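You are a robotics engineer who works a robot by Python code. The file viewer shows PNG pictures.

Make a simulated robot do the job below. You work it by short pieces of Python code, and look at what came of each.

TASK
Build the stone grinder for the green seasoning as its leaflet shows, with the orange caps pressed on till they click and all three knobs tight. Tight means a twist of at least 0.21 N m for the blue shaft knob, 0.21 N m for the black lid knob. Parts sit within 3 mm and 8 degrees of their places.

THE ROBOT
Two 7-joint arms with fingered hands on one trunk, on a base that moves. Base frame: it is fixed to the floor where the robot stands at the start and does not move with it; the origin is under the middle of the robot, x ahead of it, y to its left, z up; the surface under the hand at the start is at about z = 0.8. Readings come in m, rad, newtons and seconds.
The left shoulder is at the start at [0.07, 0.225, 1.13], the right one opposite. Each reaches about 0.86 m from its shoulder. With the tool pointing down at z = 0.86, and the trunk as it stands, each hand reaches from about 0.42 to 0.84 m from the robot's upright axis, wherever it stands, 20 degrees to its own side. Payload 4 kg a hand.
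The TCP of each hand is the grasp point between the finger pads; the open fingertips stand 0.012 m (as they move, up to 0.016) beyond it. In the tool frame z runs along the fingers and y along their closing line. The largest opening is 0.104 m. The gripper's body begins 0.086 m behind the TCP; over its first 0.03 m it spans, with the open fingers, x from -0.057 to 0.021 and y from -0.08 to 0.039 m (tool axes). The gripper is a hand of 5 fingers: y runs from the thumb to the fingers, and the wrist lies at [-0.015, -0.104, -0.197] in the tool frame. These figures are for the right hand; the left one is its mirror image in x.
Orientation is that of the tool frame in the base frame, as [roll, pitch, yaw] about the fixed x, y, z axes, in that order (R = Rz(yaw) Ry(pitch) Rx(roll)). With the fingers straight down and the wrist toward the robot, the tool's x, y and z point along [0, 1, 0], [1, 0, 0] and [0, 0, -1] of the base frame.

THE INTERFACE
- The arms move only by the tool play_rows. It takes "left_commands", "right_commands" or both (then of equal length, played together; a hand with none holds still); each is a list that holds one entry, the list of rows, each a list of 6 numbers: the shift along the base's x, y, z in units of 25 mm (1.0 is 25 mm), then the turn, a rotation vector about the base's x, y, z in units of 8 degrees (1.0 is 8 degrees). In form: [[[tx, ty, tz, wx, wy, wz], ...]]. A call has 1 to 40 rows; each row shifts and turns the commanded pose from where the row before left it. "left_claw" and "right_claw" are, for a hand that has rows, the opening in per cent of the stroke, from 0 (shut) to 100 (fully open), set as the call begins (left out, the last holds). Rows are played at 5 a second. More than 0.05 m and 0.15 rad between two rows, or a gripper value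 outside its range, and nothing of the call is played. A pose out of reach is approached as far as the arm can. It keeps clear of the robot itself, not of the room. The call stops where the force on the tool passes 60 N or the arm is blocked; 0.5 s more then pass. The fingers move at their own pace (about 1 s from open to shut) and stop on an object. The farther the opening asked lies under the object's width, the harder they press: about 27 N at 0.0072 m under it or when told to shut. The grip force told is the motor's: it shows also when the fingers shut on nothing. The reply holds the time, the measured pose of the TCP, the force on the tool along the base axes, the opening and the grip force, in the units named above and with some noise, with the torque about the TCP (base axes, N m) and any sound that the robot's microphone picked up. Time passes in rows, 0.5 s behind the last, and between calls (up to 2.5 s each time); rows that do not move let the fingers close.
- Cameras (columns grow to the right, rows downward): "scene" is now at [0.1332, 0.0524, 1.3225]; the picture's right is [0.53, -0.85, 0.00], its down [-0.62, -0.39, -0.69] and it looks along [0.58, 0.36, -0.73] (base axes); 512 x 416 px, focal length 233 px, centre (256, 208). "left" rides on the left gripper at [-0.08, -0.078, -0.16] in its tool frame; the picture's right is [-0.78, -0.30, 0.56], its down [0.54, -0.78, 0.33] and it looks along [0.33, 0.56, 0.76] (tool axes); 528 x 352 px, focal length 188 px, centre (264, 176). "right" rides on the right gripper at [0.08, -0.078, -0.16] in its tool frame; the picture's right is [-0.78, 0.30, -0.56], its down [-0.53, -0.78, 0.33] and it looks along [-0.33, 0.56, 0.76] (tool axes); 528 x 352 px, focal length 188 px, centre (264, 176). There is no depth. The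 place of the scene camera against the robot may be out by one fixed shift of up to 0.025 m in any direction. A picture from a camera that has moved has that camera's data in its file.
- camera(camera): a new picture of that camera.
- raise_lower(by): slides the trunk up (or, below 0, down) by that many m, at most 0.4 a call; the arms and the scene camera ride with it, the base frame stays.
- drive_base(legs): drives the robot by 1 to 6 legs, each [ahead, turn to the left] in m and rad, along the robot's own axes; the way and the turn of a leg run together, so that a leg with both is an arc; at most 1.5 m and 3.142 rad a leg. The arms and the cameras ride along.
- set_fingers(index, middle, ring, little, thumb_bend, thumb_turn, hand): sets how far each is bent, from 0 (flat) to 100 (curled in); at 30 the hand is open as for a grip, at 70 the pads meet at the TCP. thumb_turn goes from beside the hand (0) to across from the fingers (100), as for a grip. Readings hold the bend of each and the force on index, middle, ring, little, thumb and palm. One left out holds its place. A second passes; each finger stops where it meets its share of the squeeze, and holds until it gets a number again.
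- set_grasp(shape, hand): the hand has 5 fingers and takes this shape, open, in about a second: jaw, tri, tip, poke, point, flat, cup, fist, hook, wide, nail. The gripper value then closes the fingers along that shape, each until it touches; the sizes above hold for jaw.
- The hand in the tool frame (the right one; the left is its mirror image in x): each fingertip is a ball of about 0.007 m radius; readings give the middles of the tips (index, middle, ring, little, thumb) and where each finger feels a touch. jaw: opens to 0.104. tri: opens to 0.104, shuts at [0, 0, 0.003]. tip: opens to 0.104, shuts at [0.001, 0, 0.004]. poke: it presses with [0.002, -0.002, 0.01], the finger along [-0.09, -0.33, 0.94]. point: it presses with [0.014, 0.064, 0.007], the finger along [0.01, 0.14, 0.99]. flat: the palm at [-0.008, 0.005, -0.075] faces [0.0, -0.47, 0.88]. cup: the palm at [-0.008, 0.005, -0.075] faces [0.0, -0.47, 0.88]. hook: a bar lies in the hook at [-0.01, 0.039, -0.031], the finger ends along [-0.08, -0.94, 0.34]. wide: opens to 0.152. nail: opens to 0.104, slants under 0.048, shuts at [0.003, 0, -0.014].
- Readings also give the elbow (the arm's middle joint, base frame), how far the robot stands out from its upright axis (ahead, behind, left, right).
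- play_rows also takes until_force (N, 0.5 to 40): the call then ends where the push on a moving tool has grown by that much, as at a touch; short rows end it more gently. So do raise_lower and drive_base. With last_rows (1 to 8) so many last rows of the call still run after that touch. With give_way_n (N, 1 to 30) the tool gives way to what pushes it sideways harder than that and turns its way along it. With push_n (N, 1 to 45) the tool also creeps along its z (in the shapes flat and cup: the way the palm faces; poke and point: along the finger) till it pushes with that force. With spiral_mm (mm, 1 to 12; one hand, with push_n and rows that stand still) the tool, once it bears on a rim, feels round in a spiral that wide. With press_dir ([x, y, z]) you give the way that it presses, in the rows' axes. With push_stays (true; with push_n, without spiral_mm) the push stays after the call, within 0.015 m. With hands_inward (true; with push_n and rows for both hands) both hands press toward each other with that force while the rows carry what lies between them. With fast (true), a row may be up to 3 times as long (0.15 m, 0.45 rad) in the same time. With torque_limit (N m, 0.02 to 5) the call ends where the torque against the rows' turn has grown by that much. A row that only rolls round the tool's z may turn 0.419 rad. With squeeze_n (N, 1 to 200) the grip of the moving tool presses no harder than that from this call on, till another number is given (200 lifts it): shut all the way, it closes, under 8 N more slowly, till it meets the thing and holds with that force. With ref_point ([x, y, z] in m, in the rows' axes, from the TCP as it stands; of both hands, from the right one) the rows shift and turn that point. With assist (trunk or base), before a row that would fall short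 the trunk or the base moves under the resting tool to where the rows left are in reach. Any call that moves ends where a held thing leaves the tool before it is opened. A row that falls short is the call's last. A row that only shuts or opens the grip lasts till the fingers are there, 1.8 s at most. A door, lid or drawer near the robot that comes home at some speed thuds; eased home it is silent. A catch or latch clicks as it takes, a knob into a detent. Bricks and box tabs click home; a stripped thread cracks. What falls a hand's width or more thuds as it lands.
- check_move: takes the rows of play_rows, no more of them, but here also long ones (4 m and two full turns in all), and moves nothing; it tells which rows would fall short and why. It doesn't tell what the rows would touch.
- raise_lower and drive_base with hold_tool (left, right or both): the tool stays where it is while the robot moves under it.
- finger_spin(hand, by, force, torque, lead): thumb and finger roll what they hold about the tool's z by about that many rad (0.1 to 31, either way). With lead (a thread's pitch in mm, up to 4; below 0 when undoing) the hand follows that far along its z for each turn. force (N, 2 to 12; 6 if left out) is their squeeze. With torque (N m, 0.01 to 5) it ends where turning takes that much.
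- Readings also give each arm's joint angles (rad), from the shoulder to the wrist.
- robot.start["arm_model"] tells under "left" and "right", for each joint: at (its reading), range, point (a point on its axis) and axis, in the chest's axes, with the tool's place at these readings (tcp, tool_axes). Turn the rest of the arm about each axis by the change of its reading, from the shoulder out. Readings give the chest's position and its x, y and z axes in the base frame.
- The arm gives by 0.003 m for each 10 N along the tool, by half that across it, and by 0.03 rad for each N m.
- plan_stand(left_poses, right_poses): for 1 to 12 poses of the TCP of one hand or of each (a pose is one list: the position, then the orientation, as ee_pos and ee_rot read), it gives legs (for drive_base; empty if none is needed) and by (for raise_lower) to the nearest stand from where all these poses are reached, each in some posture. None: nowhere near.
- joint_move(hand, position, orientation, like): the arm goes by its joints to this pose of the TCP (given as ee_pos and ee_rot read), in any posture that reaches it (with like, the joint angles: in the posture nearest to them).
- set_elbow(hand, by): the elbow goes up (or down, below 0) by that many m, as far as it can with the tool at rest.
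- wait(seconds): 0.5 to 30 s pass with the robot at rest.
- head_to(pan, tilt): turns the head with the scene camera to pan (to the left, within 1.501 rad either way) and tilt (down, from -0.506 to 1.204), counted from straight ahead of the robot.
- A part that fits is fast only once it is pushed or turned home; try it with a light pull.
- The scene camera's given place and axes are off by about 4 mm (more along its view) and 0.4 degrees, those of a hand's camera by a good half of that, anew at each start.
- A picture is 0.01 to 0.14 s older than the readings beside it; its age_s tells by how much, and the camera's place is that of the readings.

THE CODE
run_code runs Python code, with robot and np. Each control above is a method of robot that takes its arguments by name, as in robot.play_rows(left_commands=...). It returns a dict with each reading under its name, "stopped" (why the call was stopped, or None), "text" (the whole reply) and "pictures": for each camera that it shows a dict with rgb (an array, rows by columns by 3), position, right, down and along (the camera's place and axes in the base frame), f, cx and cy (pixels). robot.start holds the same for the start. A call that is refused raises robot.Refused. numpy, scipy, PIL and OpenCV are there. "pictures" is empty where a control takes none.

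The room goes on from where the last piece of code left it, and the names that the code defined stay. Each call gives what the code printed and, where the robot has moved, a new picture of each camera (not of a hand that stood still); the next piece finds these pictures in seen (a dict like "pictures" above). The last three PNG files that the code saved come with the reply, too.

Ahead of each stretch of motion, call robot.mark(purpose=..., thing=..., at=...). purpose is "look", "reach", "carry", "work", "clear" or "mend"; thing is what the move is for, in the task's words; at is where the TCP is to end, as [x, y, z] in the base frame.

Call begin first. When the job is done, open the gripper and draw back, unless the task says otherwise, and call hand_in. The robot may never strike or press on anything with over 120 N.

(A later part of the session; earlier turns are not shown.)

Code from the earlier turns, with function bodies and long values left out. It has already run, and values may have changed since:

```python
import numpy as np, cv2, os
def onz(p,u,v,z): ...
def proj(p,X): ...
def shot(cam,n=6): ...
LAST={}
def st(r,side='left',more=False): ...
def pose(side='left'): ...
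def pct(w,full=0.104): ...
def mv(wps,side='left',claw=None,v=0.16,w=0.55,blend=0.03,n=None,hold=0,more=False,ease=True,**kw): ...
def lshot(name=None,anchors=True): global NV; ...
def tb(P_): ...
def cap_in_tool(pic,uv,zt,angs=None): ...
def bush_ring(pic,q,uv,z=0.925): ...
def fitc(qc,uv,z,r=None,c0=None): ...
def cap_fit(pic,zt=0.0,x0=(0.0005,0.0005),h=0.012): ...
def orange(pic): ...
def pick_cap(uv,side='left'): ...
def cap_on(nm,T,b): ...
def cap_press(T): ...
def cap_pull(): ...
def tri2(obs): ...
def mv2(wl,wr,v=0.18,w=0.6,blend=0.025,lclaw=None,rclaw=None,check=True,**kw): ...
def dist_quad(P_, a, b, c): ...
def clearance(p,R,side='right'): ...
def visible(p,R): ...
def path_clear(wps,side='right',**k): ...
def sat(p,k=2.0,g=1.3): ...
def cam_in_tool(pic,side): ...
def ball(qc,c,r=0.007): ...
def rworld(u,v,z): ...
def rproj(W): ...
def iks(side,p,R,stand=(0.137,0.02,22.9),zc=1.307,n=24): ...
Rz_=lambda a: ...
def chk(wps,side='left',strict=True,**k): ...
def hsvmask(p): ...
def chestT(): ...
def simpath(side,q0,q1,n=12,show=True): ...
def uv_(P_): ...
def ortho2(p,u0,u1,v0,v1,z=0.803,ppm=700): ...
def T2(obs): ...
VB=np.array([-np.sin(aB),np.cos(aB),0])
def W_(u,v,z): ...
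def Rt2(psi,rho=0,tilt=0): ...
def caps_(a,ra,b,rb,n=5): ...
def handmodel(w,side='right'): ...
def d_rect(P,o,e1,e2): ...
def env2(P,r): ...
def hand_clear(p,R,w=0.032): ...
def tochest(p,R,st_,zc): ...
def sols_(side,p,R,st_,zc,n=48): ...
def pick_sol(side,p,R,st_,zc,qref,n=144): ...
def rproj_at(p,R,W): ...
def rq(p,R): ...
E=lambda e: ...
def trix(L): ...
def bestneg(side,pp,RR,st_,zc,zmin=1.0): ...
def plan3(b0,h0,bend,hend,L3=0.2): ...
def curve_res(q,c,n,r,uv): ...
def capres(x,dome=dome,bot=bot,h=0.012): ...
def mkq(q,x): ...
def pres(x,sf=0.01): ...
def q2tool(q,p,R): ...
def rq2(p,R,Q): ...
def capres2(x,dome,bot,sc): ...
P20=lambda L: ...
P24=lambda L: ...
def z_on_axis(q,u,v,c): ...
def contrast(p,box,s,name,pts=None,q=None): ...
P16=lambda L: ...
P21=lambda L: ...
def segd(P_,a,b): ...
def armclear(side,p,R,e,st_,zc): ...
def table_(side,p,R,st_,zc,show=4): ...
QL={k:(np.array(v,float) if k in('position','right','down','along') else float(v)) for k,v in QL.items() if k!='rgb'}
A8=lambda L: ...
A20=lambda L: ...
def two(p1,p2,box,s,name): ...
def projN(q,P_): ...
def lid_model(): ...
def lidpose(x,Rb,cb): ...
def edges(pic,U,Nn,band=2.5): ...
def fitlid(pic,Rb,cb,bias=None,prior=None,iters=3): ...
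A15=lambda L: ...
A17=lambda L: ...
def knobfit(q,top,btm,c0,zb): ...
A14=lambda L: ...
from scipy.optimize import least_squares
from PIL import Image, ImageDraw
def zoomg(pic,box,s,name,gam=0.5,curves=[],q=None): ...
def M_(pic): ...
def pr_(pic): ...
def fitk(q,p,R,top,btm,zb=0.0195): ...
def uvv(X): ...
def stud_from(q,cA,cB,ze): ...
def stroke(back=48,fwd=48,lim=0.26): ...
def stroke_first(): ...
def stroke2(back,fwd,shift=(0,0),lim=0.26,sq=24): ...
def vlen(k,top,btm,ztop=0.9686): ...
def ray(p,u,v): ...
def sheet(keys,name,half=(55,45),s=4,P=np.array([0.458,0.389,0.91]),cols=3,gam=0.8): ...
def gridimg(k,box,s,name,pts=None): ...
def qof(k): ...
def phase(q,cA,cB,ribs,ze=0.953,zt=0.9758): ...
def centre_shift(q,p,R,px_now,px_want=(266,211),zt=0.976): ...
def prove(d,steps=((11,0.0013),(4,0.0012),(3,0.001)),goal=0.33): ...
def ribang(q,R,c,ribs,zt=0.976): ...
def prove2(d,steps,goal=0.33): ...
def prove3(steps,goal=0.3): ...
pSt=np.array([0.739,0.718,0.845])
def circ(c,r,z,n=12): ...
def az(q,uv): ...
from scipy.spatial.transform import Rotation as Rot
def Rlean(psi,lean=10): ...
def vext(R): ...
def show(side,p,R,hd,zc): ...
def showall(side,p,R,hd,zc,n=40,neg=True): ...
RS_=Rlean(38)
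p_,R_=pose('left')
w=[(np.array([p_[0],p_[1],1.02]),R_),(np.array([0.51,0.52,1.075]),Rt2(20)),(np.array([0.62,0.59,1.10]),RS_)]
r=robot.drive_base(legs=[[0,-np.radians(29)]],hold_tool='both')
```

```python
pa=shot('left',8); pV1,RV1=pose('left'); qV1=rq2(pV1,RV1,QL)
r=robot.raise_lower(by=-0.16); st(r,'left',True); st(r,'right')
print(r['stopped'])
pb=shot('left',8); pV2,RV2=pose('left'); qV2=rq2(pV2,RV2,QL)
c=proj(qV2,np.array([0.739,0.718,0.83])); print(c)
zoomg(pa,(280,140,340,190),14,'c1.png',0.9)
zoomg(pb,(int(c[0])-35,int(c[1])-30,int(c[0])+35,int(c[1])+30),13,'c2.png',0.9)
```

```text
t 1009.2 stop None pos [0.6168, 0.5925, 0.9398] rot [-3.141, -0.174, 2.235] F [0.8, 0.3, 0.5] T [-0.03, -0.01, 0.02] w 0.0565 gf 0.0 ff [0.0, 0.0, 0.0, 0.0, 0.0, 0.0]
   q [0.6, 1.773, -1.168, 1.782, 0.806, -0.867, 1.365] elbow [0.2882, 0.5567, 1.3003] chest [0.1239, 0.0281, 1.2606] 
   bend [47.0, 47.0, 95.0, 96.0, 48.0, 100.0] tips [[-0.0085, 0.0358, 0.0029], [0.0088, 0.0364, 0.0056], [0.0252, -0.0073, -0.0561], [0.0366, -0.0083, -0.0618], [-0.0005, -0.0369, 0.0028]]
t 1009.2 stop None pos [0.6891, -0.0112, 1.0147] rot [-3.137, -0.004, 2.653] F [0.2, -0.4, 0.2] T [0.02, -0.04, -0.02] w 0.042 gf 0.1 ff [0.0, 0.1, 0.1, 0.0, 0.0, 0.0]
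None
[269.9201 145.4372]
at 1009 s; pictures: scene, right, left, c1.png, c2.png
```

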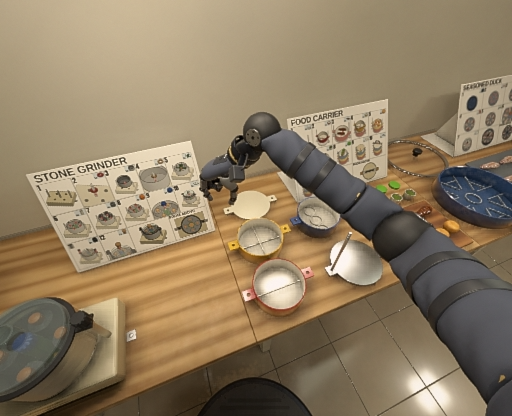

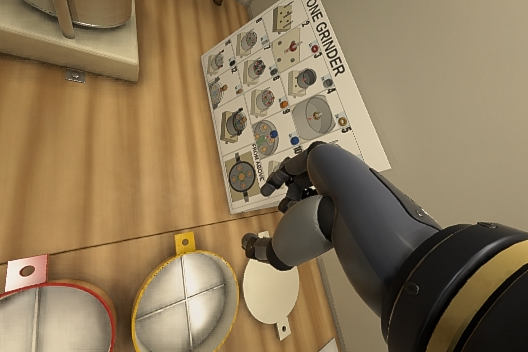

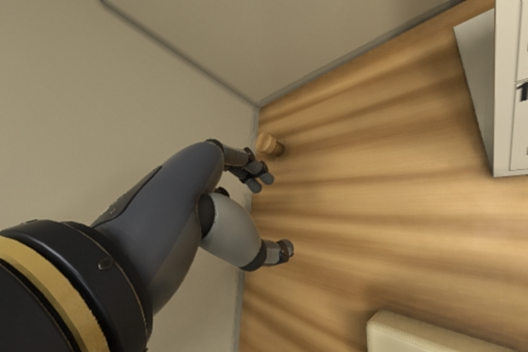

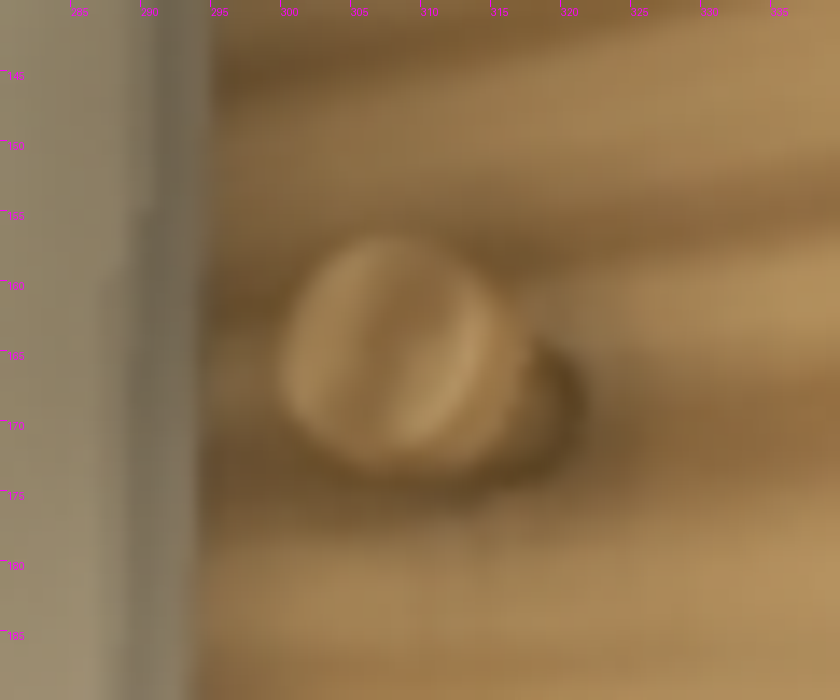

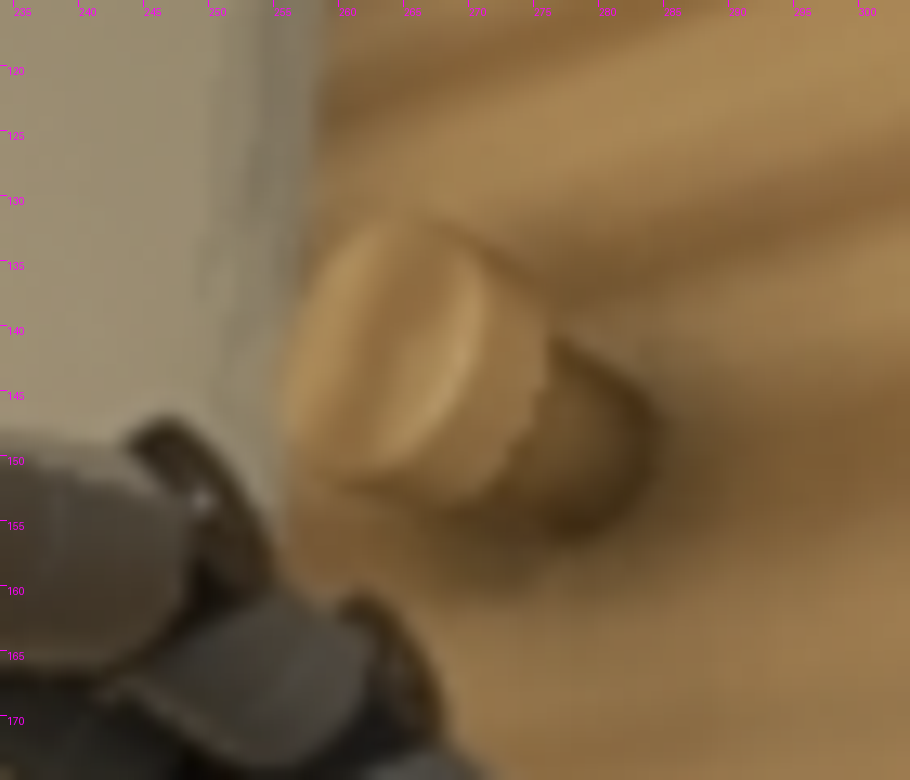

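```python
ZU=np.array([0,0,1.])
top1=np.array([(308,156.7),(303,159),(300.3,164.5),(300.5,169),(304,172.3),(311,171),(314.3,166.5),(314.5,161),(312,157.7)])
ft1=np.array([(320.5,165.7),(322,169),(320.7,173),(317,175)])
top2=np.array([(265.5,131.3),(261,133.3),(257.5,139),(255.5,146),(257.5,151),(262,152),(267,149),(270.5,143.5),(271.3,138),(269.3,133)])
hb2=np.array([(276,139),(276,144),(273.7,150),(270,153.8)])
ft2=np.array([(283,145),(284.7,149),(283,154),(278.5,156.7)])
def fS(x):
    cx,cy,zt,rh,rs,zh=x
    return np.r_[np.ravel(curve_res(qV1,np.array([cx,cy,zt]),ZU,rh,top1)),np.ravel(curve_res(qV1,np.array([cx,cy,0.8]),ZU,rs,ft1)),
                 np.ravel(curve_res(qV2,np.array([cx,cy,zt]),ZU,rh,top2)),np.ravel(curve_res(qV2,np.array([cx,cy,0.8]),ZU,rs,ft2)),np.ravel(curve_res(qV2,np.array([cx,cy,zh]),ZU,rh,hb2))]
s=least_squares(fS,[0.739,0.718,0.849,0.02,0.0145,0.834],x_scale=1e-3); print(s.x,np.round(s.fun,1))
ST=s.x.copy(); print(uvv(np.r_[ST[:2],0]))
for q_,uv in ((qV1,(295,140)),(qV1,(294,190)),(qV2,(259,117)),(qV2,(256.3,152))): print('edge',uvv(onz(q_,uv[0],uv[1],0.8)))
pHov=np.array([ST[0],ST[1],0.878]); pGr=np.array([ST[0],ST[1],ST[2]-0.004])
w=[(pHov+np.array([-0.03,-0.03,0.03]),RS_),(pHov,RS_),(pGr,RS_)]
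chk(w,'left',v=0.1,blend=0.02)
```

```text
[0.7394 0.7185 0.8492 0.0208 0.014  0.8342] [ 0.3  0.4  0.   0.  -0.4 -0.2 -0.1  0.   0.1  0.1  0.1  0.1 -0.   0.2  0.3 -0.5 -0.1 -0.1 -0.   0.2  0.3  0.  -0.3 -0.4 -0.   0.3  0.  -0.3 -0.2  0.1  0.3]
[0.8343 0.6057]
edge [0.9416 0.68  ]
edge [0.7852 0.6775]
edge [0.9395 0.6777]
edge [0.846 0.676]
14 rows; every row is in reach
at 1009 s; pictures: scene
```

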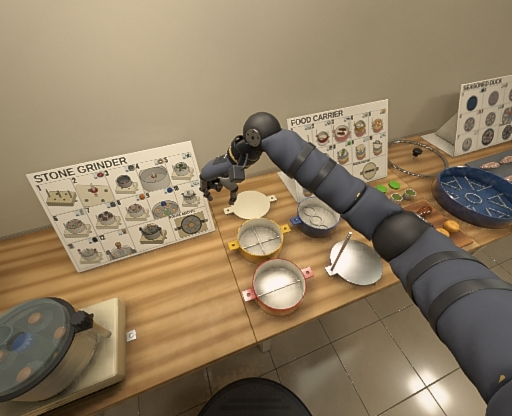

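```python
w=[(pHov+np.array([-0.03,-0.03,0.03]),RS_),(pHov,RS_)]
r=mv(w,'left',v=0.1,blend=0.03,more=True)
nm,pic=lshot(); pW,RW=pose('left'); qW=rq2(pW,RW,QL)
def armgap(r):
    p,R=pose('left'); e=np.array(r['left_elbow']); wr=p+R@np.array([0.015,-0.104,-0.197])
    hd=LAST['robot x, y, heading'][2]; c=np.array(LAST['chest position']); sh=c+np.array([0.07*np.cos(hd)-0.225*np.sin(hd),0.07*np.sin(hd)+0.225*np.cos(hd),0])
    def sd(a,b,x): t=np.clip((x-a)@(b-a)/((b-a)@(b-a)),0,1); return np.linalg.norm(a+t*(b-a)-x)
    pts=[np.array([0.458,0.389,1.007]),np.array([0.445,0.491,0.976])]
    return [round(min(sd(sh,e,x),sd(e,wr,x)),3) for x in pts], np.round(uvv(e),3)
print(armgap(r))
c=proj(qW,np.array([ST[0],ST[1],0.835]))
zoomg(pic,(int(c[0])-35,int(c[1])-30,int(c[0])+35,int(c[1])+30),13,'c2.png',0.9,[((ST[0],ST[1],ST[2]),ST[3],(255,0,0)),((ST[0],ST[1],0.8),ST[4],(0,255,255))],qW)
```

```text
t 1012.0 stop None pos [0.7401, 0.7182, 0.8772] rot [-3.141, -0.174, 2.232] F [-0.2, 0.1, 0.2] T [-0.01, -0.02, -0.01] w 0.0565 gf 0.0 ff [0.0, 0.0, 0.0, 0.1, 0.1, 0.0]
    left joints allow a turn about the tool's z of : [0.175, -0.698]
   q [0.784, 1.192, -0.993, 0.649, 1.082, -0.705, 0.468] elbow [0.4082, 0.5059, 1.1684] chest [0.1235, 0.0279, 1.2601] 
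   bend [47.0, 47.0, 95.0, 96.0, 48.0, 100.0] tips [[-0.0085, 0.0358, 0.0029], [0.0088, 0.0364, 0.0056], [0.0252, -0.0073, -0.0561], [0.0366, -0.0083, -0.0618], [-0.0005, -0.0369, 0.0028]]
   err mm [ 0.7 -0.3 -0.8] deg [-0.04  0.01 -0.11]
([np.float64(0.201), np.float64(0.178)], array([0.476, 0.443]))
at 1012 s; pictures: scene, left, c2.png
```

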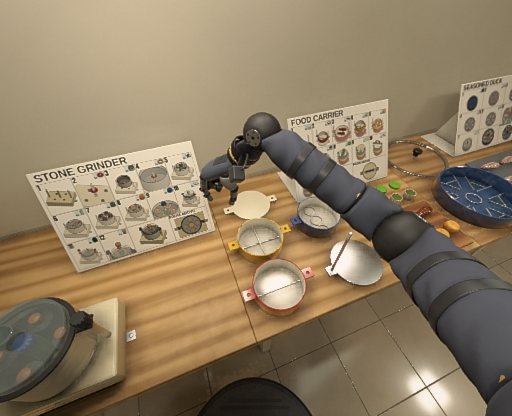

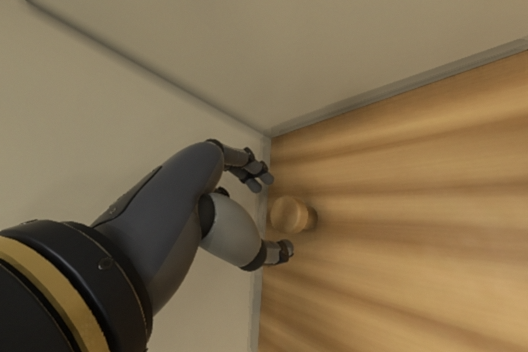

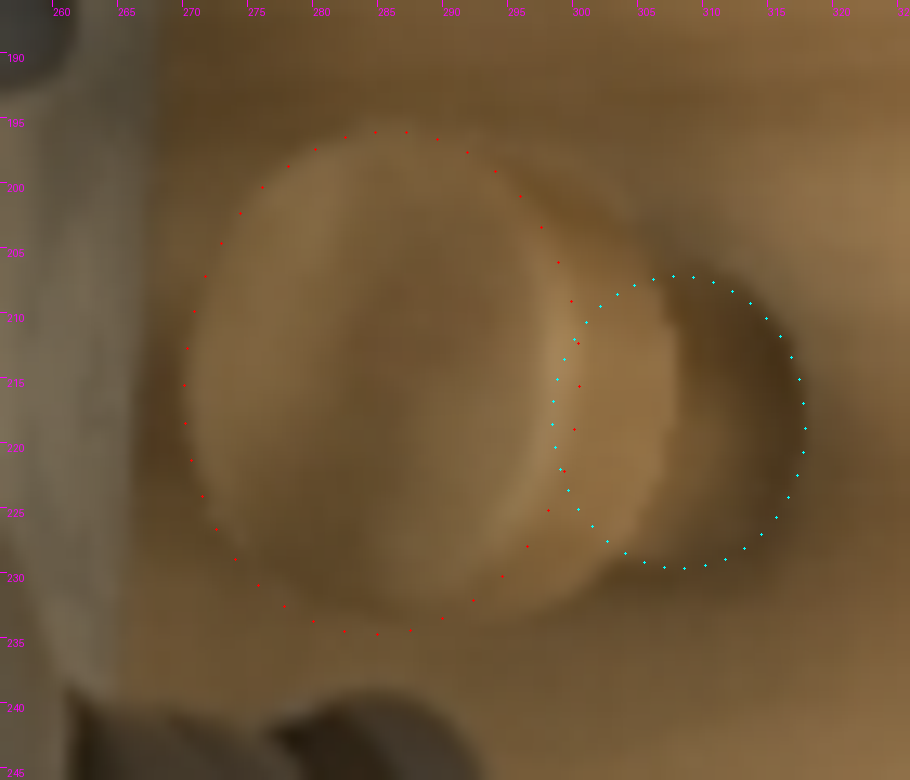

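```python
pGr=np.array([ST[0]-0.0005,ST[1]-0.0003,0.8448])
r=mv([(pGr,RS_)],'left',v=0.04,until_force=4,more=True)
p_,R_=pose('left'); print((p_-pGr)*1000, armgap(r))
if r['stopped'] is None and np.linalg.norm(p_-pGr)<0.004:
    r=robot.play_rows(left_commands=[[[0,0,0,0,0,0]]*5],left_claw=0,squeeze_n=10); st(r,'left',True)
    nm,pic=lshot(); pG2,RG2=pose('left'); qG2=rq2(pG2,RG2,QL); picG2=pic
    zoomg(pic,(235,175,315,245),12,'c2.png',0.8,[((ST[0],ST[1],ST[2]),ST[3],(255,0,0)),((ST[0],ST[1],0.8),ST[4],(0,255,255))],qG2)
```

```text
t 1014.3 stop None pos [0.7394, 0.7192, 0.8458] rot [3.141, -0.176, 2.235] F [-0.4, -0.3, 0.2] T [0.01, 0.01, 0.0] w 0.0565 gf 0.0 ff [0.0, 0.0, 0.1, 0.0, 0.0, 0.0]
    left joints allow a turn about the tool's z of : [0.0, -0.524]
   q [0.768, 1.108, -0.979, 0.513, 1.103, -0.635, 0.405] elbow [0.4186, 0.4889, 1.1522] chest [0.1235, 0.0279, 1.2601] 
   bend [47.0, 47.0, 95.0, 96.0, 48.0, 100.0] tips [[-0.0085, 0.0358, 0.0029], [0.0088, 0.0364, 0.0056], [0.0252, -0.0073, -0.0561], [0.0366, -0.0083, -0.0618], [-0.0005, -0.0369, 0.0028]]
   err mm [0.5 1.  1. ] deg [0.09 0.03 0.05]
[0.5049 0.9807 1.    ] ([np.float64(0.177), np.float64(0.157)], array([0.484, 0.424]))
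t 1016.3 stop None pos [0.7395, 0.719, 0.8457] rot [3.141, -0.176, 2.235] F [-0.3, 0.1, 0.6] T [0.02, 0.02, -0.02] w 0.0342 gf 10.2 ff [5.1, 5.2, 0.0, 0.0, 10.2, 0.0]
    left_mean force : [-0.23, -0.1, 0.03]
    left_touch : [[-0.008, 0.0196, 0.0041], [0.0087, 0.0195, 0.0038], None, None, [-0.001, -0.0221, 0.0023]]
    right_mean force : [-0.13, -0.23, 0.15]
    left joints allow a turn about the tool's z of : [0.0, -0.524]
   q [0.768, 1.108, -0.979, 0.515, 1.103, -0.635, 0.405] elbow [0.4186, 0.4889, 1.1522] chest [0.1234, 0.0279, 1.2601] 
   bend [57.0, 57.0, 100.0, 100.0, 56.0, 100.0] tips [[-0.0093, 0.0243, 0.0036], [0.0091, 0.0246, 0.0042], [0.0249, -0.0066, -0.0629], [0.0365, -0.0072, -0.0696], [0.0005, -0.0273, 0.0033]]
at 1016 s; pictures: scene, left, c2.png
```

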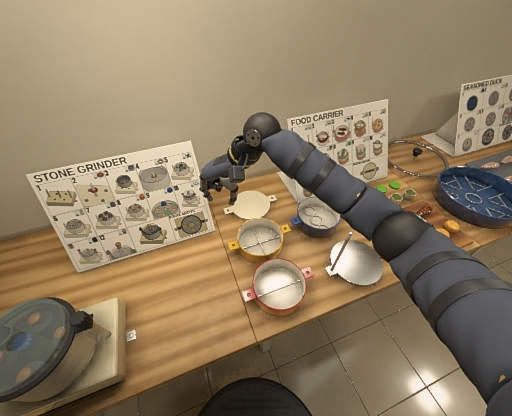

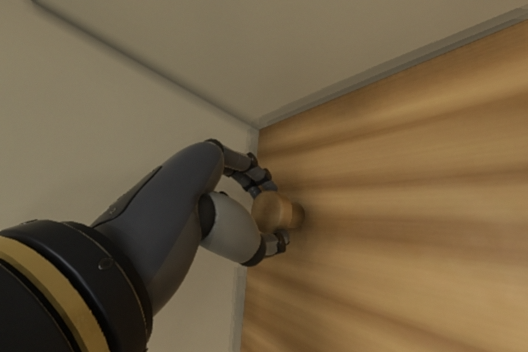

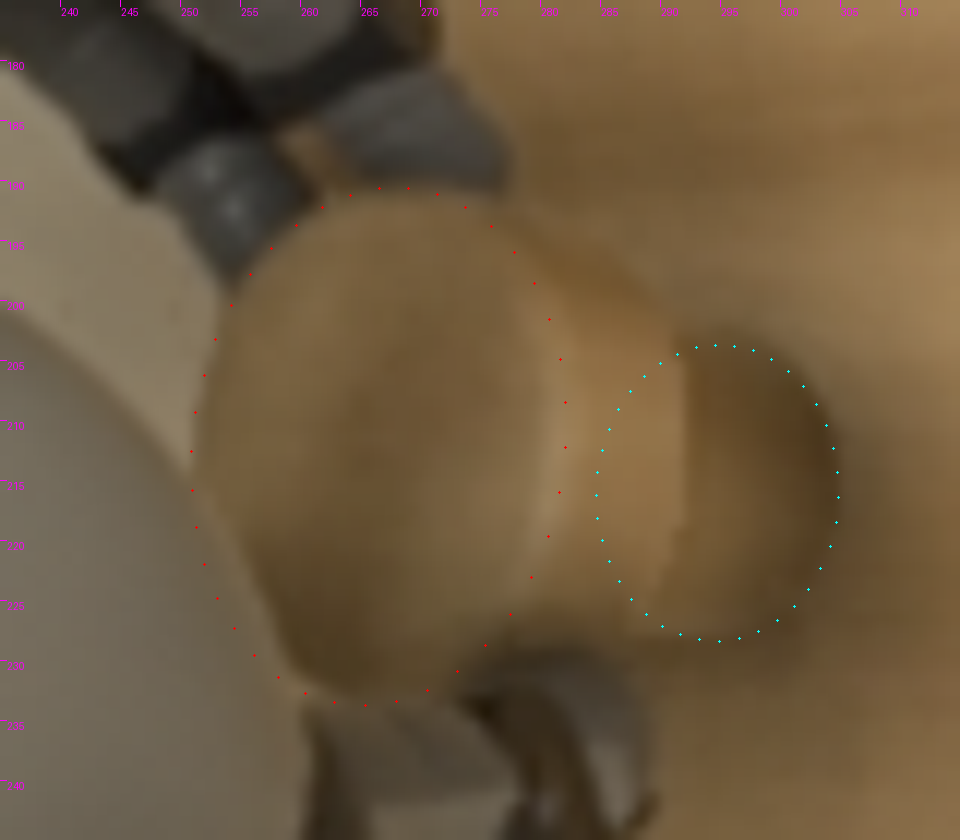

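```python
Bs=RG2.T@(np.array([ST[0],ST[1],0.80])-pG2); As=RG2.T@ZU; print(Bs,As)
robot.mark(purpose='carry',thing='wooden stopper',at=[0.458,0.389,1.019])
w=[(np.array([0.737,0.716,0.875]),RS_),(np.array([0.63,0.59,0.94]),RS_)]
chk(w,'left',v=0.13,blend=0.02)
r=mv(w,'left',v=0.13,blend=0.02,more=True); print(armgap(r))
if r['stopped'] is None and r['left_grip_width']>0.028:
    r=robot.raise_lower(by=0.16); st(r,'left'); st(r,'right')
    r=robot.drive_base(legs=[[0,np.radians(28)]],hold_tool='both'); st(r,'left',True); st(r,'right')
    print(r['stopped'],r['robot x, y, heading'],uv_(np.array(r['left_elbow'])))
    nm,pic=lshot(); pX,RX=pose('left'); qX=rq2(pX,RX,QL)
    b=pX+RX@Bs; ax=RX@As
    zoomg(pic,(235,175,315,245),12,'c2.png',0.8,[(b+ax*0.0492,ST[3],(255,0,0)),(b,ST[4],(0,255,255))],qX)
```

```text
[-0.0083 -0.0004  0.0449] [ 0.1751  0.0006 -0.9846]
10 rows; every row is in reach
t 1018.8 stop None pos [0.6281, 0.5909, 0.9394] rot [3.139, -0.176, 2.236] F [0.0, 0.4, -1.1] T [0.0, 0.02, -0.02] w 0.0339 gf 10.6 ff [4.9, 5.2, 0.1, 0.0, 9.8, 0.0]
    left_touch : [[-0.008, 0.0189, 0.0045], [0.0083, 0.0192, 0.0046], None, None, [0.0002, -0.0216, 0.0034]]
    left joints allow a turn about the tool's z of : [0.524, -2.443]
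   q [0.592, 1.74, -1.131, 1.754, 0.815, -0.89, 1.339] elbow [0.2952, 0.557, 1.2941] chest [0.1233, 0.028, 1.2604] 
   bend [57.0, 57.0, 100.0, 100.0, 56.0, 100.0] tips [[-0.0093, 0.0243, 0.0036], [0.0091, 0.0246, 0.0042], [0.0259, -0.004, -0.0658], [0.0369, -0.0046, -0.0706], [0.0005, -0.0273, 0.0033]]
   err mm [-1.9  0.9 -0.6] deg [ 0.16 -0.06  0.09]
([np.float64(0.204), np.float64(0.196)], array([0.372, 0.509]))
t 1021.3 stop None pos [0.6295, 0.5909, 1.0988] rot [-3.141, -0.176, 2.235] F [0.0, 0.4, -0.8] T [0.0, -0.04, 0.0] w 0.0339 gf 10.2 ff [5.2, 5.0, 0.0, 0.1, 9.9, 0.0]
    left_touch : [[-0.0079, 0.019, 0.0047], [0.0081, 0.02, 0.0039], None, None, [-0.0016, -0.0216, 0.0032]]
t 1021.3 stop None pos [0.6893, -0.0117, 1.1727] rot [-3.135, -0.004, 2.653] F [-0.4, 0.3, -0.7] T [-0.02, -0.03, 0.03] w 0.042 gf 0.1 ff [0.0, 0.0, 0.0, 0.0, 0.1, 0.0]
    left_touch : [[-0.0079, 0.019, 0.0047], [0.0081, 0.02, 0.0039], None, None, [-0.0016, -0.0216, 0.0032]]
t 1026.1 stop None pos [0.6312, 0.5888, 1.1001] rot [3.141, -0.174, 2.235] F [0.6, 0.1, 0.1] T [0.0, 0.03, 0.0] w 0.0329 gf 10.2 ff [4.3, 5.0, 0.0, 0.0, 9.4, 0.1]
    left_touch : [[-0.0078, 0.0191, 0.0051], [0.0077, 0.0183, 0.0034], None, None, [-0.0005, -0.0214, 0.0032]]
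   q [0.958, 0.866, -0.998, 1.433, 0.581, -1.288, 0.867] elbow [0.251, 0.5484, 1.2943] chest [0.1239, 0.0286, 1.4179] 
   bend [57.0, 57.0, 100.0, 100.0, 56.0, 100.0] tips [[-0.0104, 0.0239, 0.0046], [0.0082, 0.0224, 0.0037], [0.0259, -0.004, -0.0658], [0.0369, -0.0046, -0.0706], [-0.0009, -0.027, 0.003]]
t 1026.1 stop None pos [0.6889, -0.0138, 1.1739] rot [-3.136, 0.0, 2.65] F [0.3, 0.6, -0.2] T [-0.02, 0.0, -0.01] w 0.042 gf 0.1 ff [0.0, 0.1, 0.0, 0.0, 0.1, 0.0]
    left_touch : [[-0.0078, 0.0191, 0.0051], [0.0077, 0.0183, 0.0034], None, None, [-0.0005, -0.0214, 0.0032]]
None [0.1231, 0.0286, 0.268] [0.327 0.507]
at 1026 s; pictures: scene, right, left, c2.png
```

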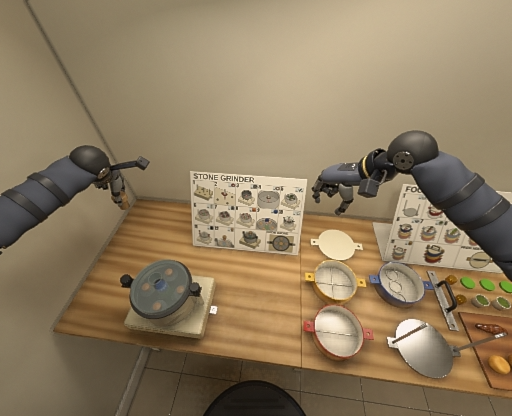

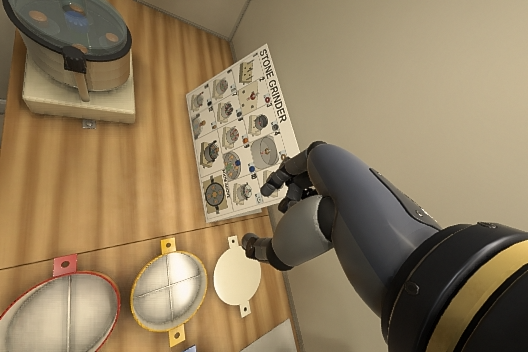

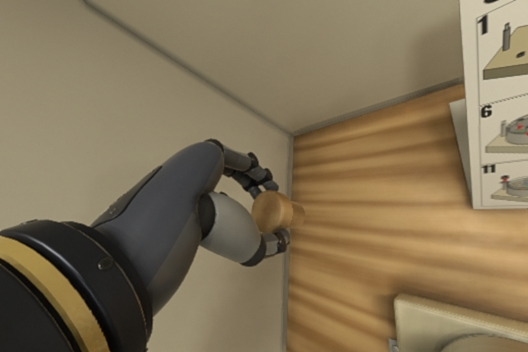

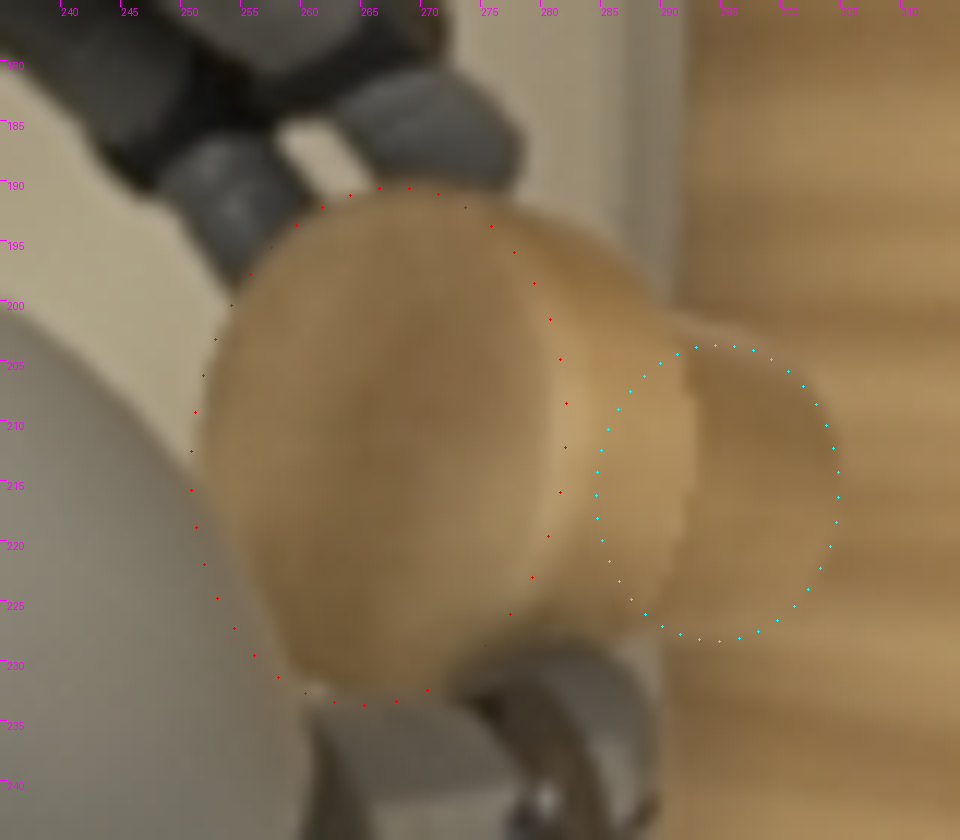

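```python
def Rst(psi):  # keep the stopper upright: turn the grasp pose about the vertical only
    return Rot.from_rotvec([0,0,np.radians(psi-38)]).as_matrix()@RG2
RC_=Rst(14)
CH=np.array([0.4588,0.3895])
pHv=np.array([CH[0],CH[1],1.036])-RC_@Bs
w=[(pHv+np.array([0.03,0.035,0.012]),Rst(19)),(pHv,RC_)]
chk(w,'left',v=0.14,blend=0.03)
r=mv(w,'left',v=0.14,blend=0.03,more=True)
pic=shot('left',12); pY,RY=pose('left'); qY=rq2(pY,RY,QL); picY=pic
b=pY+RY@Bs; ax=RY@As; print(b,ax)
zoomg(pic,(275,190,345,245),13,'c1.png',0.8)
zoomg(pic,(275,190,345,245),13,'c2.png',0.8,[(b,ST[4],(255,0,0)),((CH[0],CH[1],1.007),0.015,(0,255,255)),((CH[0],CH[1],1.007),0.019,(0,255,255)),((CH[0],CH[1],0.966),0.015,(255,255,0))],qY)
```

```text
12 rows; every row is in reach
t 1029.0 stop None pos [0.4591, 0.3908, 1.0817] rot [3.14, -0.175, 1.816] F [-0.3, -1.4, -0.3] T [-0.03, 0.01, 0.0] w 0.0335 gf 10.5 ff [5.3, 5.2, 0.0, 0.0, 10.1, 0.0]
    left_touch : [[-0.009, 0.0186, 0.0046], [0.0079, 0.0191, 0.0041], None, None, [-0.0007, -0.0217, 0.0039]]
    left joints allow a turn about the tool's z of : [4.363, -0.698]
   q [0.634, 1.134, -1.105, 2.356, 0.374, -1.405, 1.124] elbow [0.1499, 0.5679, 1.2974] chest [0.1233, 0.0284, 1.4175] 
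   bend [57.0, 57.0, 100.0, 100.0, 56.0, 100.0] tips [[-0.0083, 0.024, 0.0041], [0.0082, 0.0224, 0.0037], [0.0259, -0.004, -0.0658], [0.0369, -0.0046, -0.0706], [0.0002, -0.027, 0.0027]]
   err mm [0.  0.9 0. ] deg [-0.04 -0.07 -0.02]
[0.4589 0.3904 1.036 ] [-0.0012  0.0007  1.    ]
at 1029 s; pictures: scene, left, c1.png, c2.png
```

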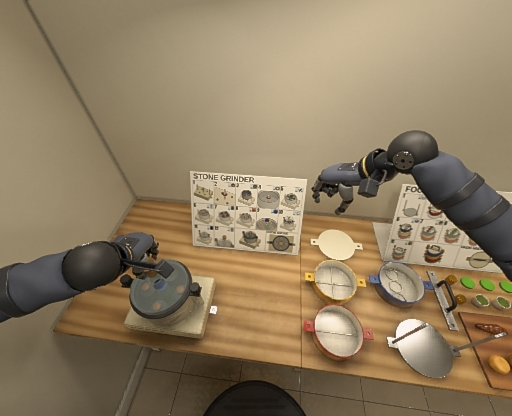

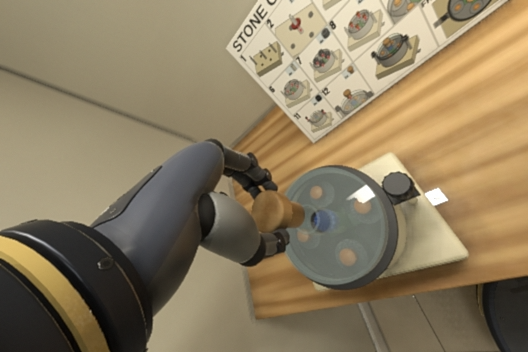

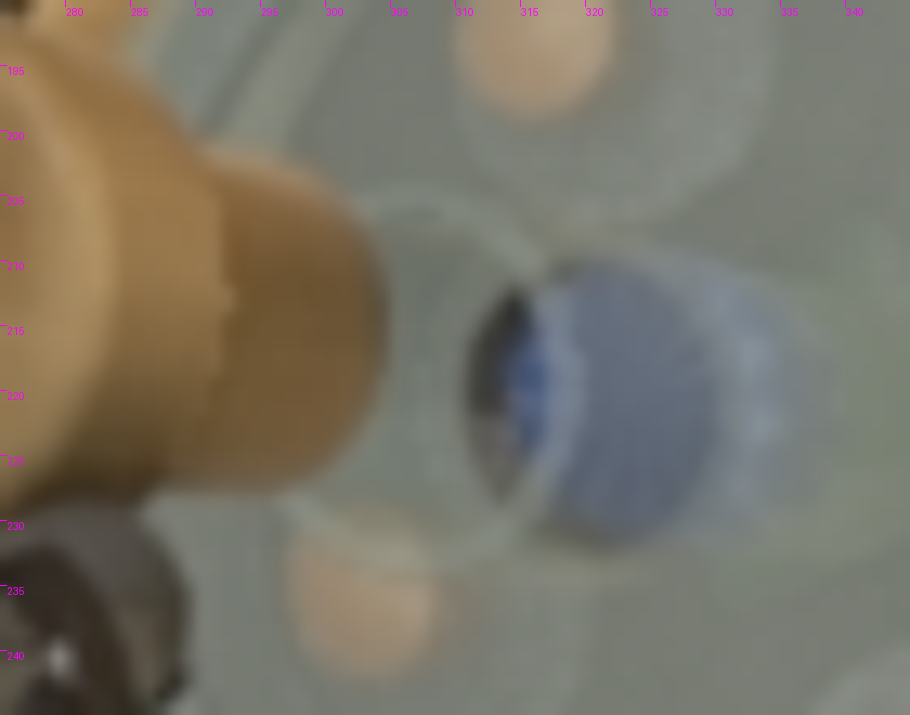

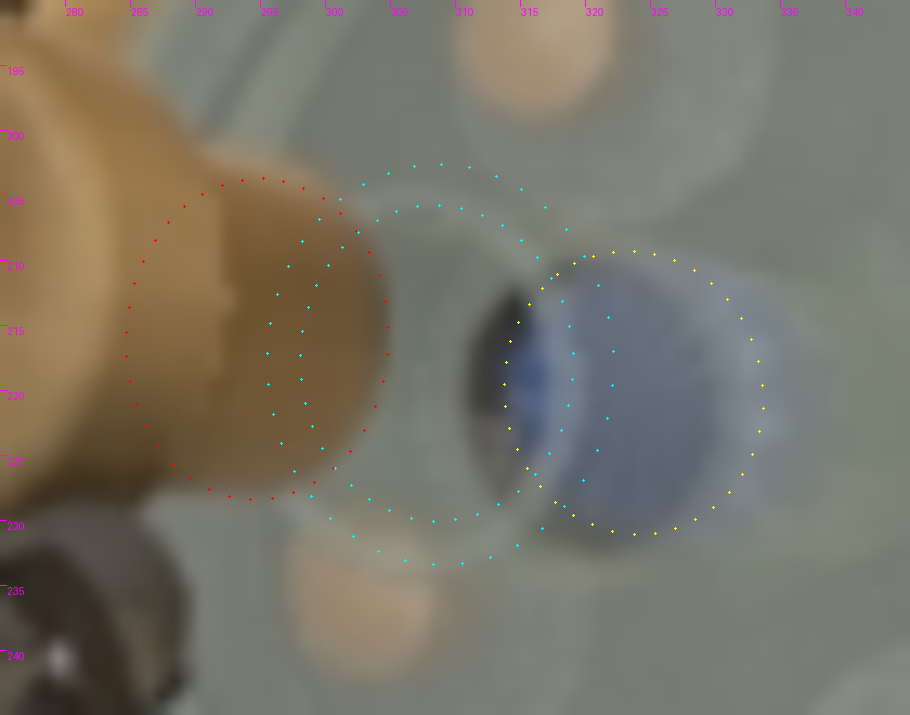

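```python
zoomg(picY,(278,155,425,297),7,'c1.png',0.8)
g=np.asarray(picY['rgb']).astype(float).mean(2)
sub=g[195:242,290:340]; lo,hi=np.percentile(sub,25),np.percentile(sub,95)
a=np.clip((sub-lo)/(hi-lo),0,1)*255
Image.fromarray(a.astype(np.uint8)).resize((50*19,47*19),Image.BICUBIC).save('c2.png')
```

```text
at 1029 s; pictures: c1.png, c2.png
```

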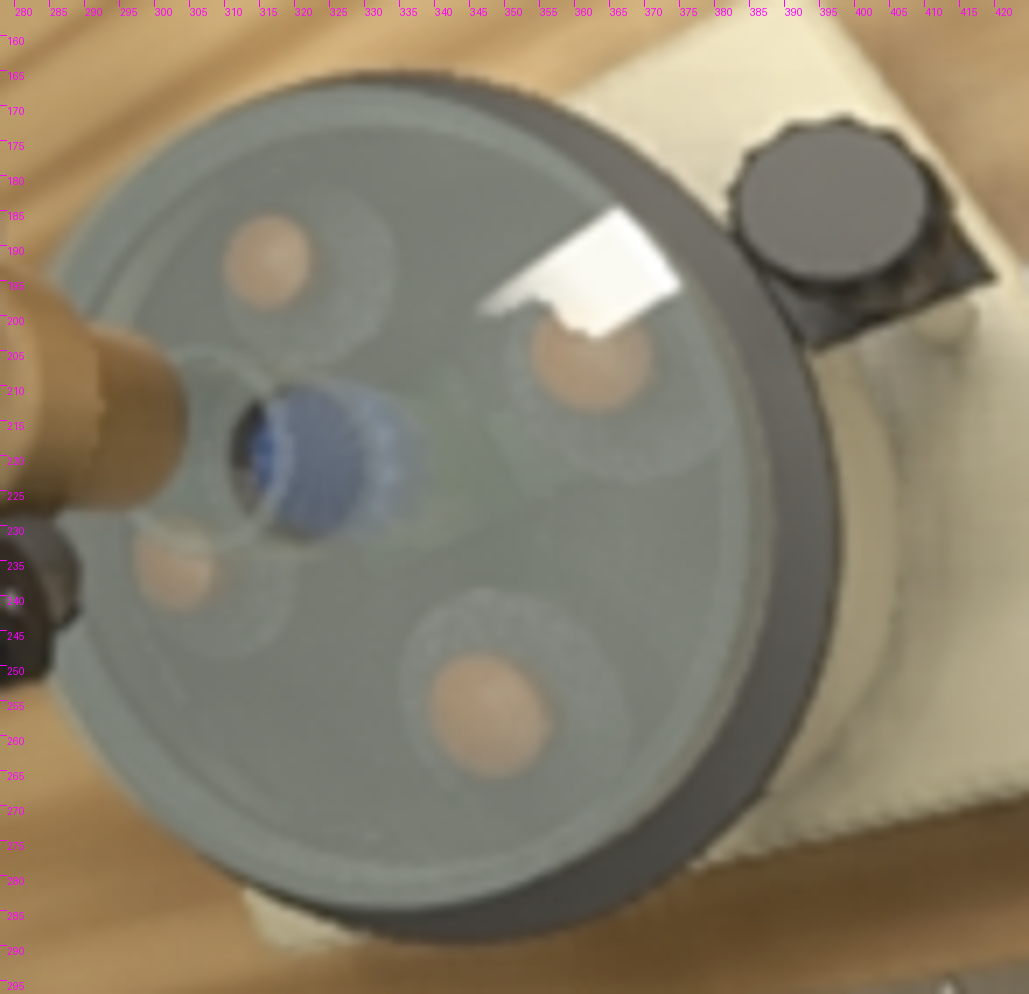

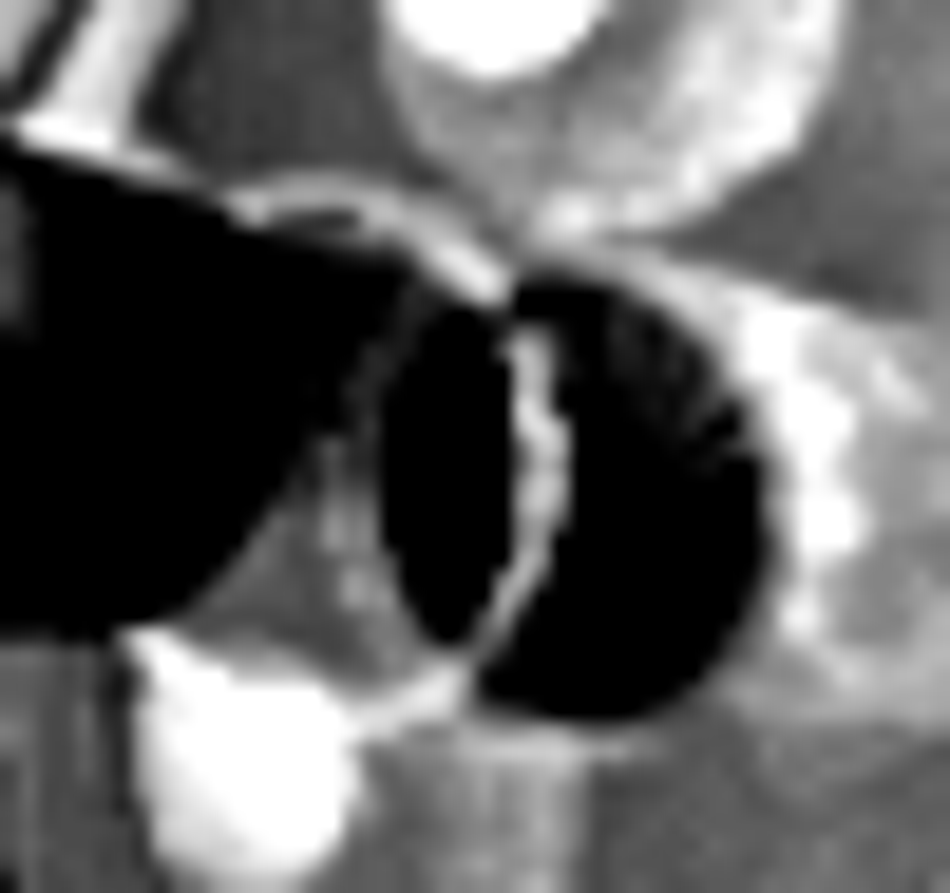

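```python
def P7(pts): return np.array([(278+x/7,155+y/7) for x,y in pts])
ringb=P7([(480,78),(580,115),(680,183),(812,360),(838,480),(838,600),(805,725),(740,820),(650,895),(550,935),(450,945),(360,930)])
glass=P7([(50,280),(110,195),(200,122),(330,84),(430,93),(530,138),(620,205),(690,295),(750,400),(775,520),(760,655),(700,770),(610,850),(500,900),(400,910),(290,888),(190,842),(110,765),(55,685)])
def P19(pts): return np.array([(290+x/19,195+y/19) for x,y in pts])
rimm=P19([(250,207),(330,190),(410,222),(480,280),(528,360),(543,460),(528,560),(485,640),(440,700),(380,722),(150,645)])
holeb=P19([(385,440),(400,560),(440,645),(520,708),(600,722),(690,680),(750,590),(767,490),(735,380),(660,305),(590,278),(470,305),(410,360)])
knobR=P7([(736,200),(760,150),(830,125),(900,145),(930,200),(900,255),(830,278),(765,255)])
def fit1(uv,z,r0,c0):
    s=least_squares(lambda x: np.ravel(curve_res(qY,np.array([x[0],x[1],z]),ZU,x[2],uv)),[c0[0],c0[1],r0],x_scale=1e-3); return np.round(s.x,4),round(float(np.std(s.fun)),2)
for z in (0.944,0.946,0.948): print('ring bottom',z,fit1(ringb,z,0.087,CH))
for z in (0.964,0.967,0.970,0.973): print('glass',z,fit1(glass,z,0.084,CH),'hole',fit1(holeb,z,0.015,CH))
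for z in (1.005,1.008,1.011,1.014): print('rim',z,fit1(rimm,z,0.017,CH))
for z in (0.974,0.976,0.978):
    k=fit1(knobR,z,0.012,(0.473,0.289))[0]; print('knob',z,k,'-> axis',k[:2]+0.1018*np.asarray(VB)[:2])
bt=np.array([(298,204),(302.5,206.5),(304.7,212),(304.6,217),(302.5,223.5),(298,227.3),(293,228)])
for z in (1.034,1.036,1.038): print('shank',z,fit1(bt[1:],z,0.014,CH))
```

```text
ring bottom 0.944 (array([0.4587, 0.3948, 0.0888]), 0.24)
ring bottom 0.946 (array([0.4583, 0.3939, 0.0882]), 0.24)
ring bottom 0.948 (array([0.458 , 0.393 , 0.0876]), 0.24)
glass 0.964 (array([0.4575, 0.3929, 0.0798]), 0.84) hole (array([0.4592, 0.3961, 0.0161]), 0.25)
glass 0.967 (array([0.4569, 0.3915, 0.0788]), 0.84) hole (array([0.4587, 0.3946, 0.0159]), 0.25)
glass 0.97 (array([0.4564, 0.3901, 0.0779]), 0.84) hole (array([0.4581, 0.3932, 0.0157]), 0.25)
glass 0.973 (array([0.4559, 0.3886, 0.077 ]), 0.84) hole (array([0.4576, 0.3917, 0.0155]), 0.25)
rim 1.005 (array([0.4584, 0.3941, 0.0177]), 0.18)
rim 1.008 (array([0.4577, 0.3924, 0.0175]), 0.18)
rim 1.011 (array([0.4571, 0.3907, 0.0172]), 0.18)
rim 1.014 (array([0.4564, 0.389 , 0.017 ]), 0.18)
knob 0.974 [0.4749 0.2906 0.0126] -> axis [0.4604 0.3914]
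knob 0.976 [0.4744 0.2904 0.0125] -> axis [0.4599 0.3912]
knob 0.978 [0.4739 0.2903 0.0124] -> axis [0.4594 0.3911]
shank 1.034 (array([0.4607, 0.3921, 0.015 ]), 0.12)
shank 1.036 (array([0.4601, 0.3908, 0.0148]), 0.12)
shank 1.038 (array([0.4596, 0.3895, 0.0147]), 0.12)
at 1029 s; pictures: none, as the robot has not moved
```

```python
d=np.array([-0.0013,0.0025,0])
p1=pY+d+np.array([0,0,-0.018]); p2=pY+d; p2[2]=1.014
r=mv([(p1,RY),(p2,RY)],'left',v=0.025,blend=0.004,until_force=2.6,more=True)
pic=shot('left',8); pZ,RZ=pose('left'); qZ=rq2(pZ,RZ,QL)
print('bottom',pZ+RZ@Bs,'head underside z',(pZ+RZ@Bs)[2]+0.0342)
zoomg(pic,(240,175,335,250),10,'c1.png',0.8)
```

```text
t 1032.9 stop stopped in row 16 (left hand): the force on the tool changed by as much as was asked; the commanded pose now lies on the row's line, as far along as the tool got pos [0.4595, 0.3923, 1.0198] rot [3.138, -0.173, 1.816] F [1.5, 0.4, 1.9] T [-0.02, 0.08, -0.02] w 0.0301 gf 9.7 ff [2.7, 3.6, 0.0, 0.0, 6.7, 0.2]
    left_touch : [[-0.0075, 0.0187, 0.0042], [0.0097, 0.0191, 0.0043], None, None, [0.0, -0.0205, 0.0029]]
    left joints allow a turn about the tool's z of : [4.363, -0.873]
    stopped in row 16 (left hand) : the force on the tool changed by as much as was asked; the commanded pose now lies on the row's line, as far along as the tool got
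   q [0.545, 1.093, -1.187, 2.231, 0.213, -1.278, 1.18] elbow [0.1434, 0.5641, 1.2791] chest [0.1229, 0.0299, 1.4188] 
   bend [60.0, 60.0, 100.0, 100.0, 57.0, 100.0] tips [[-0.0089, 0.021, 0.0034], [0.0085, 0.0209, 0.0043], [0.0259, -0.004, -0.0658], [0.0369, -0.0046, -0.0706], [0.0001, -0.0227, 0.0026]]
   err mm [ 1.7 -1.   5.8] deg [-0.08 -0.14 -0.02]
bottom [0.4594 0.3918 0.9741] head underside z 1.008300226792149
at 1033 s; pictures: scene, left, c1.png
```

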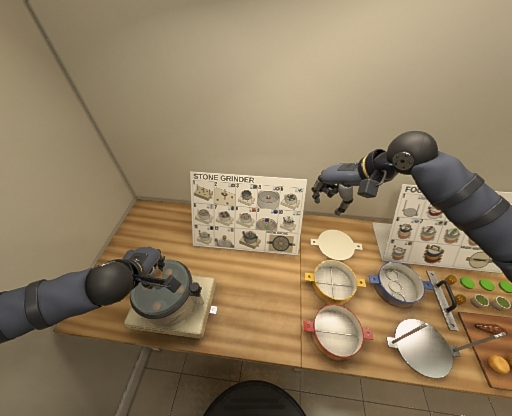

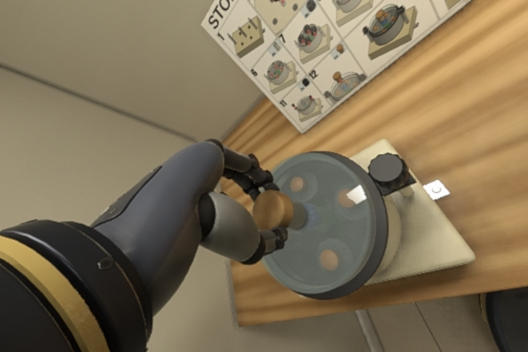

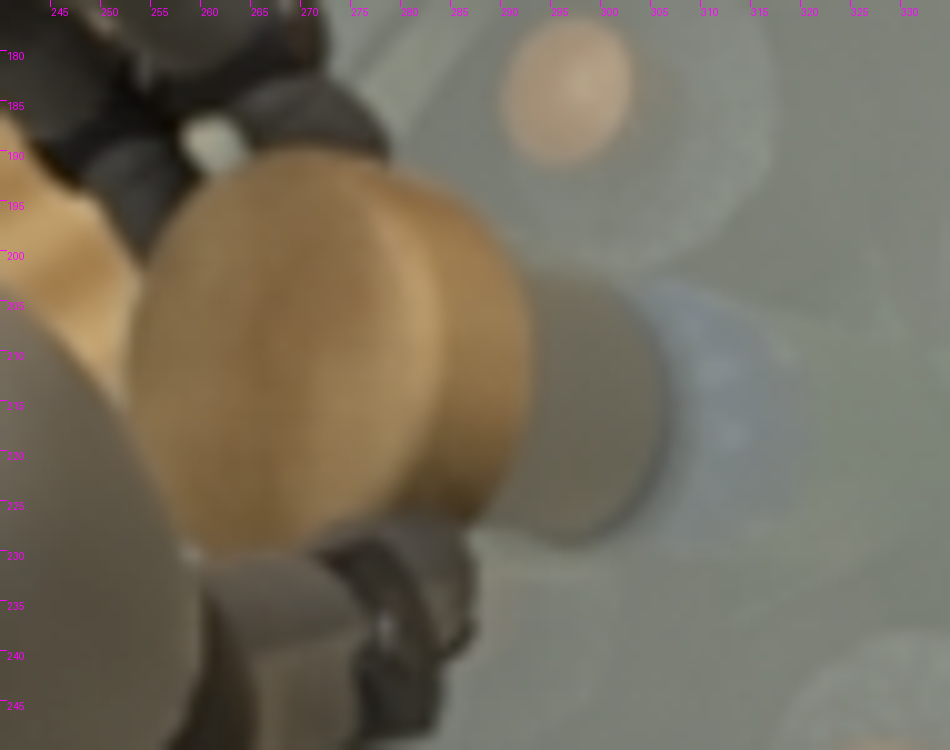

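```python
robot.mark(purpose='work',thing='wooden stopper: press home lightly',at=[0.4595,0.3923,1.018])
r=robot.play_rows(left_commands=[[[0,0,-0.04,0,0,0]]*4+[[0,0,0,0,0,0]]*2],until_force=5); st(r,'left',True)
print(r['stopped'],r.get('heard'))
pic2=shot('left',8)
zoomg(pic2,(240,175,335,250),10,'c1.png',0.8)
```

```text
t 1034.6 stop None pos [0.459, 0.3912, 1.019] rot [3.135, -0.174, 1.817] F [0.9, -0.4, 12.9] T [-0.08, -0.04, 0.02] w 0.0286 gf 10.0 ff [0.0, 0.0, 0.0, 0.0, 0.0, 0.0]
    left_mean force : [1.54, 0.41, 12.94]
    right_mean force : [0.36, 0.06, -0.21]
    left joints allow a turn about the tool's z of : [4.363, -0.873]
   q [0.541, 1.091, -1.185, 2.227, 0.208, -1.276, 1.182] elbow [0.1465, 0.5621, 1.2778] chest [0.1226, 0.027, 1.4191] 
   bend [59.0, 59.0, 100.0, 100.0, 58.0, 100.0] tips [[-0.0089, 0.021, 0.0034], [0.0085, 0.0209, 0.0043], [0.0259, -0.004, -0.0658], [0.0369, -0.0046, -0.0706], [0.0001, -0.0227, 0.0026]]
None None
at 1035 s; pictures: scene, c1.png
```

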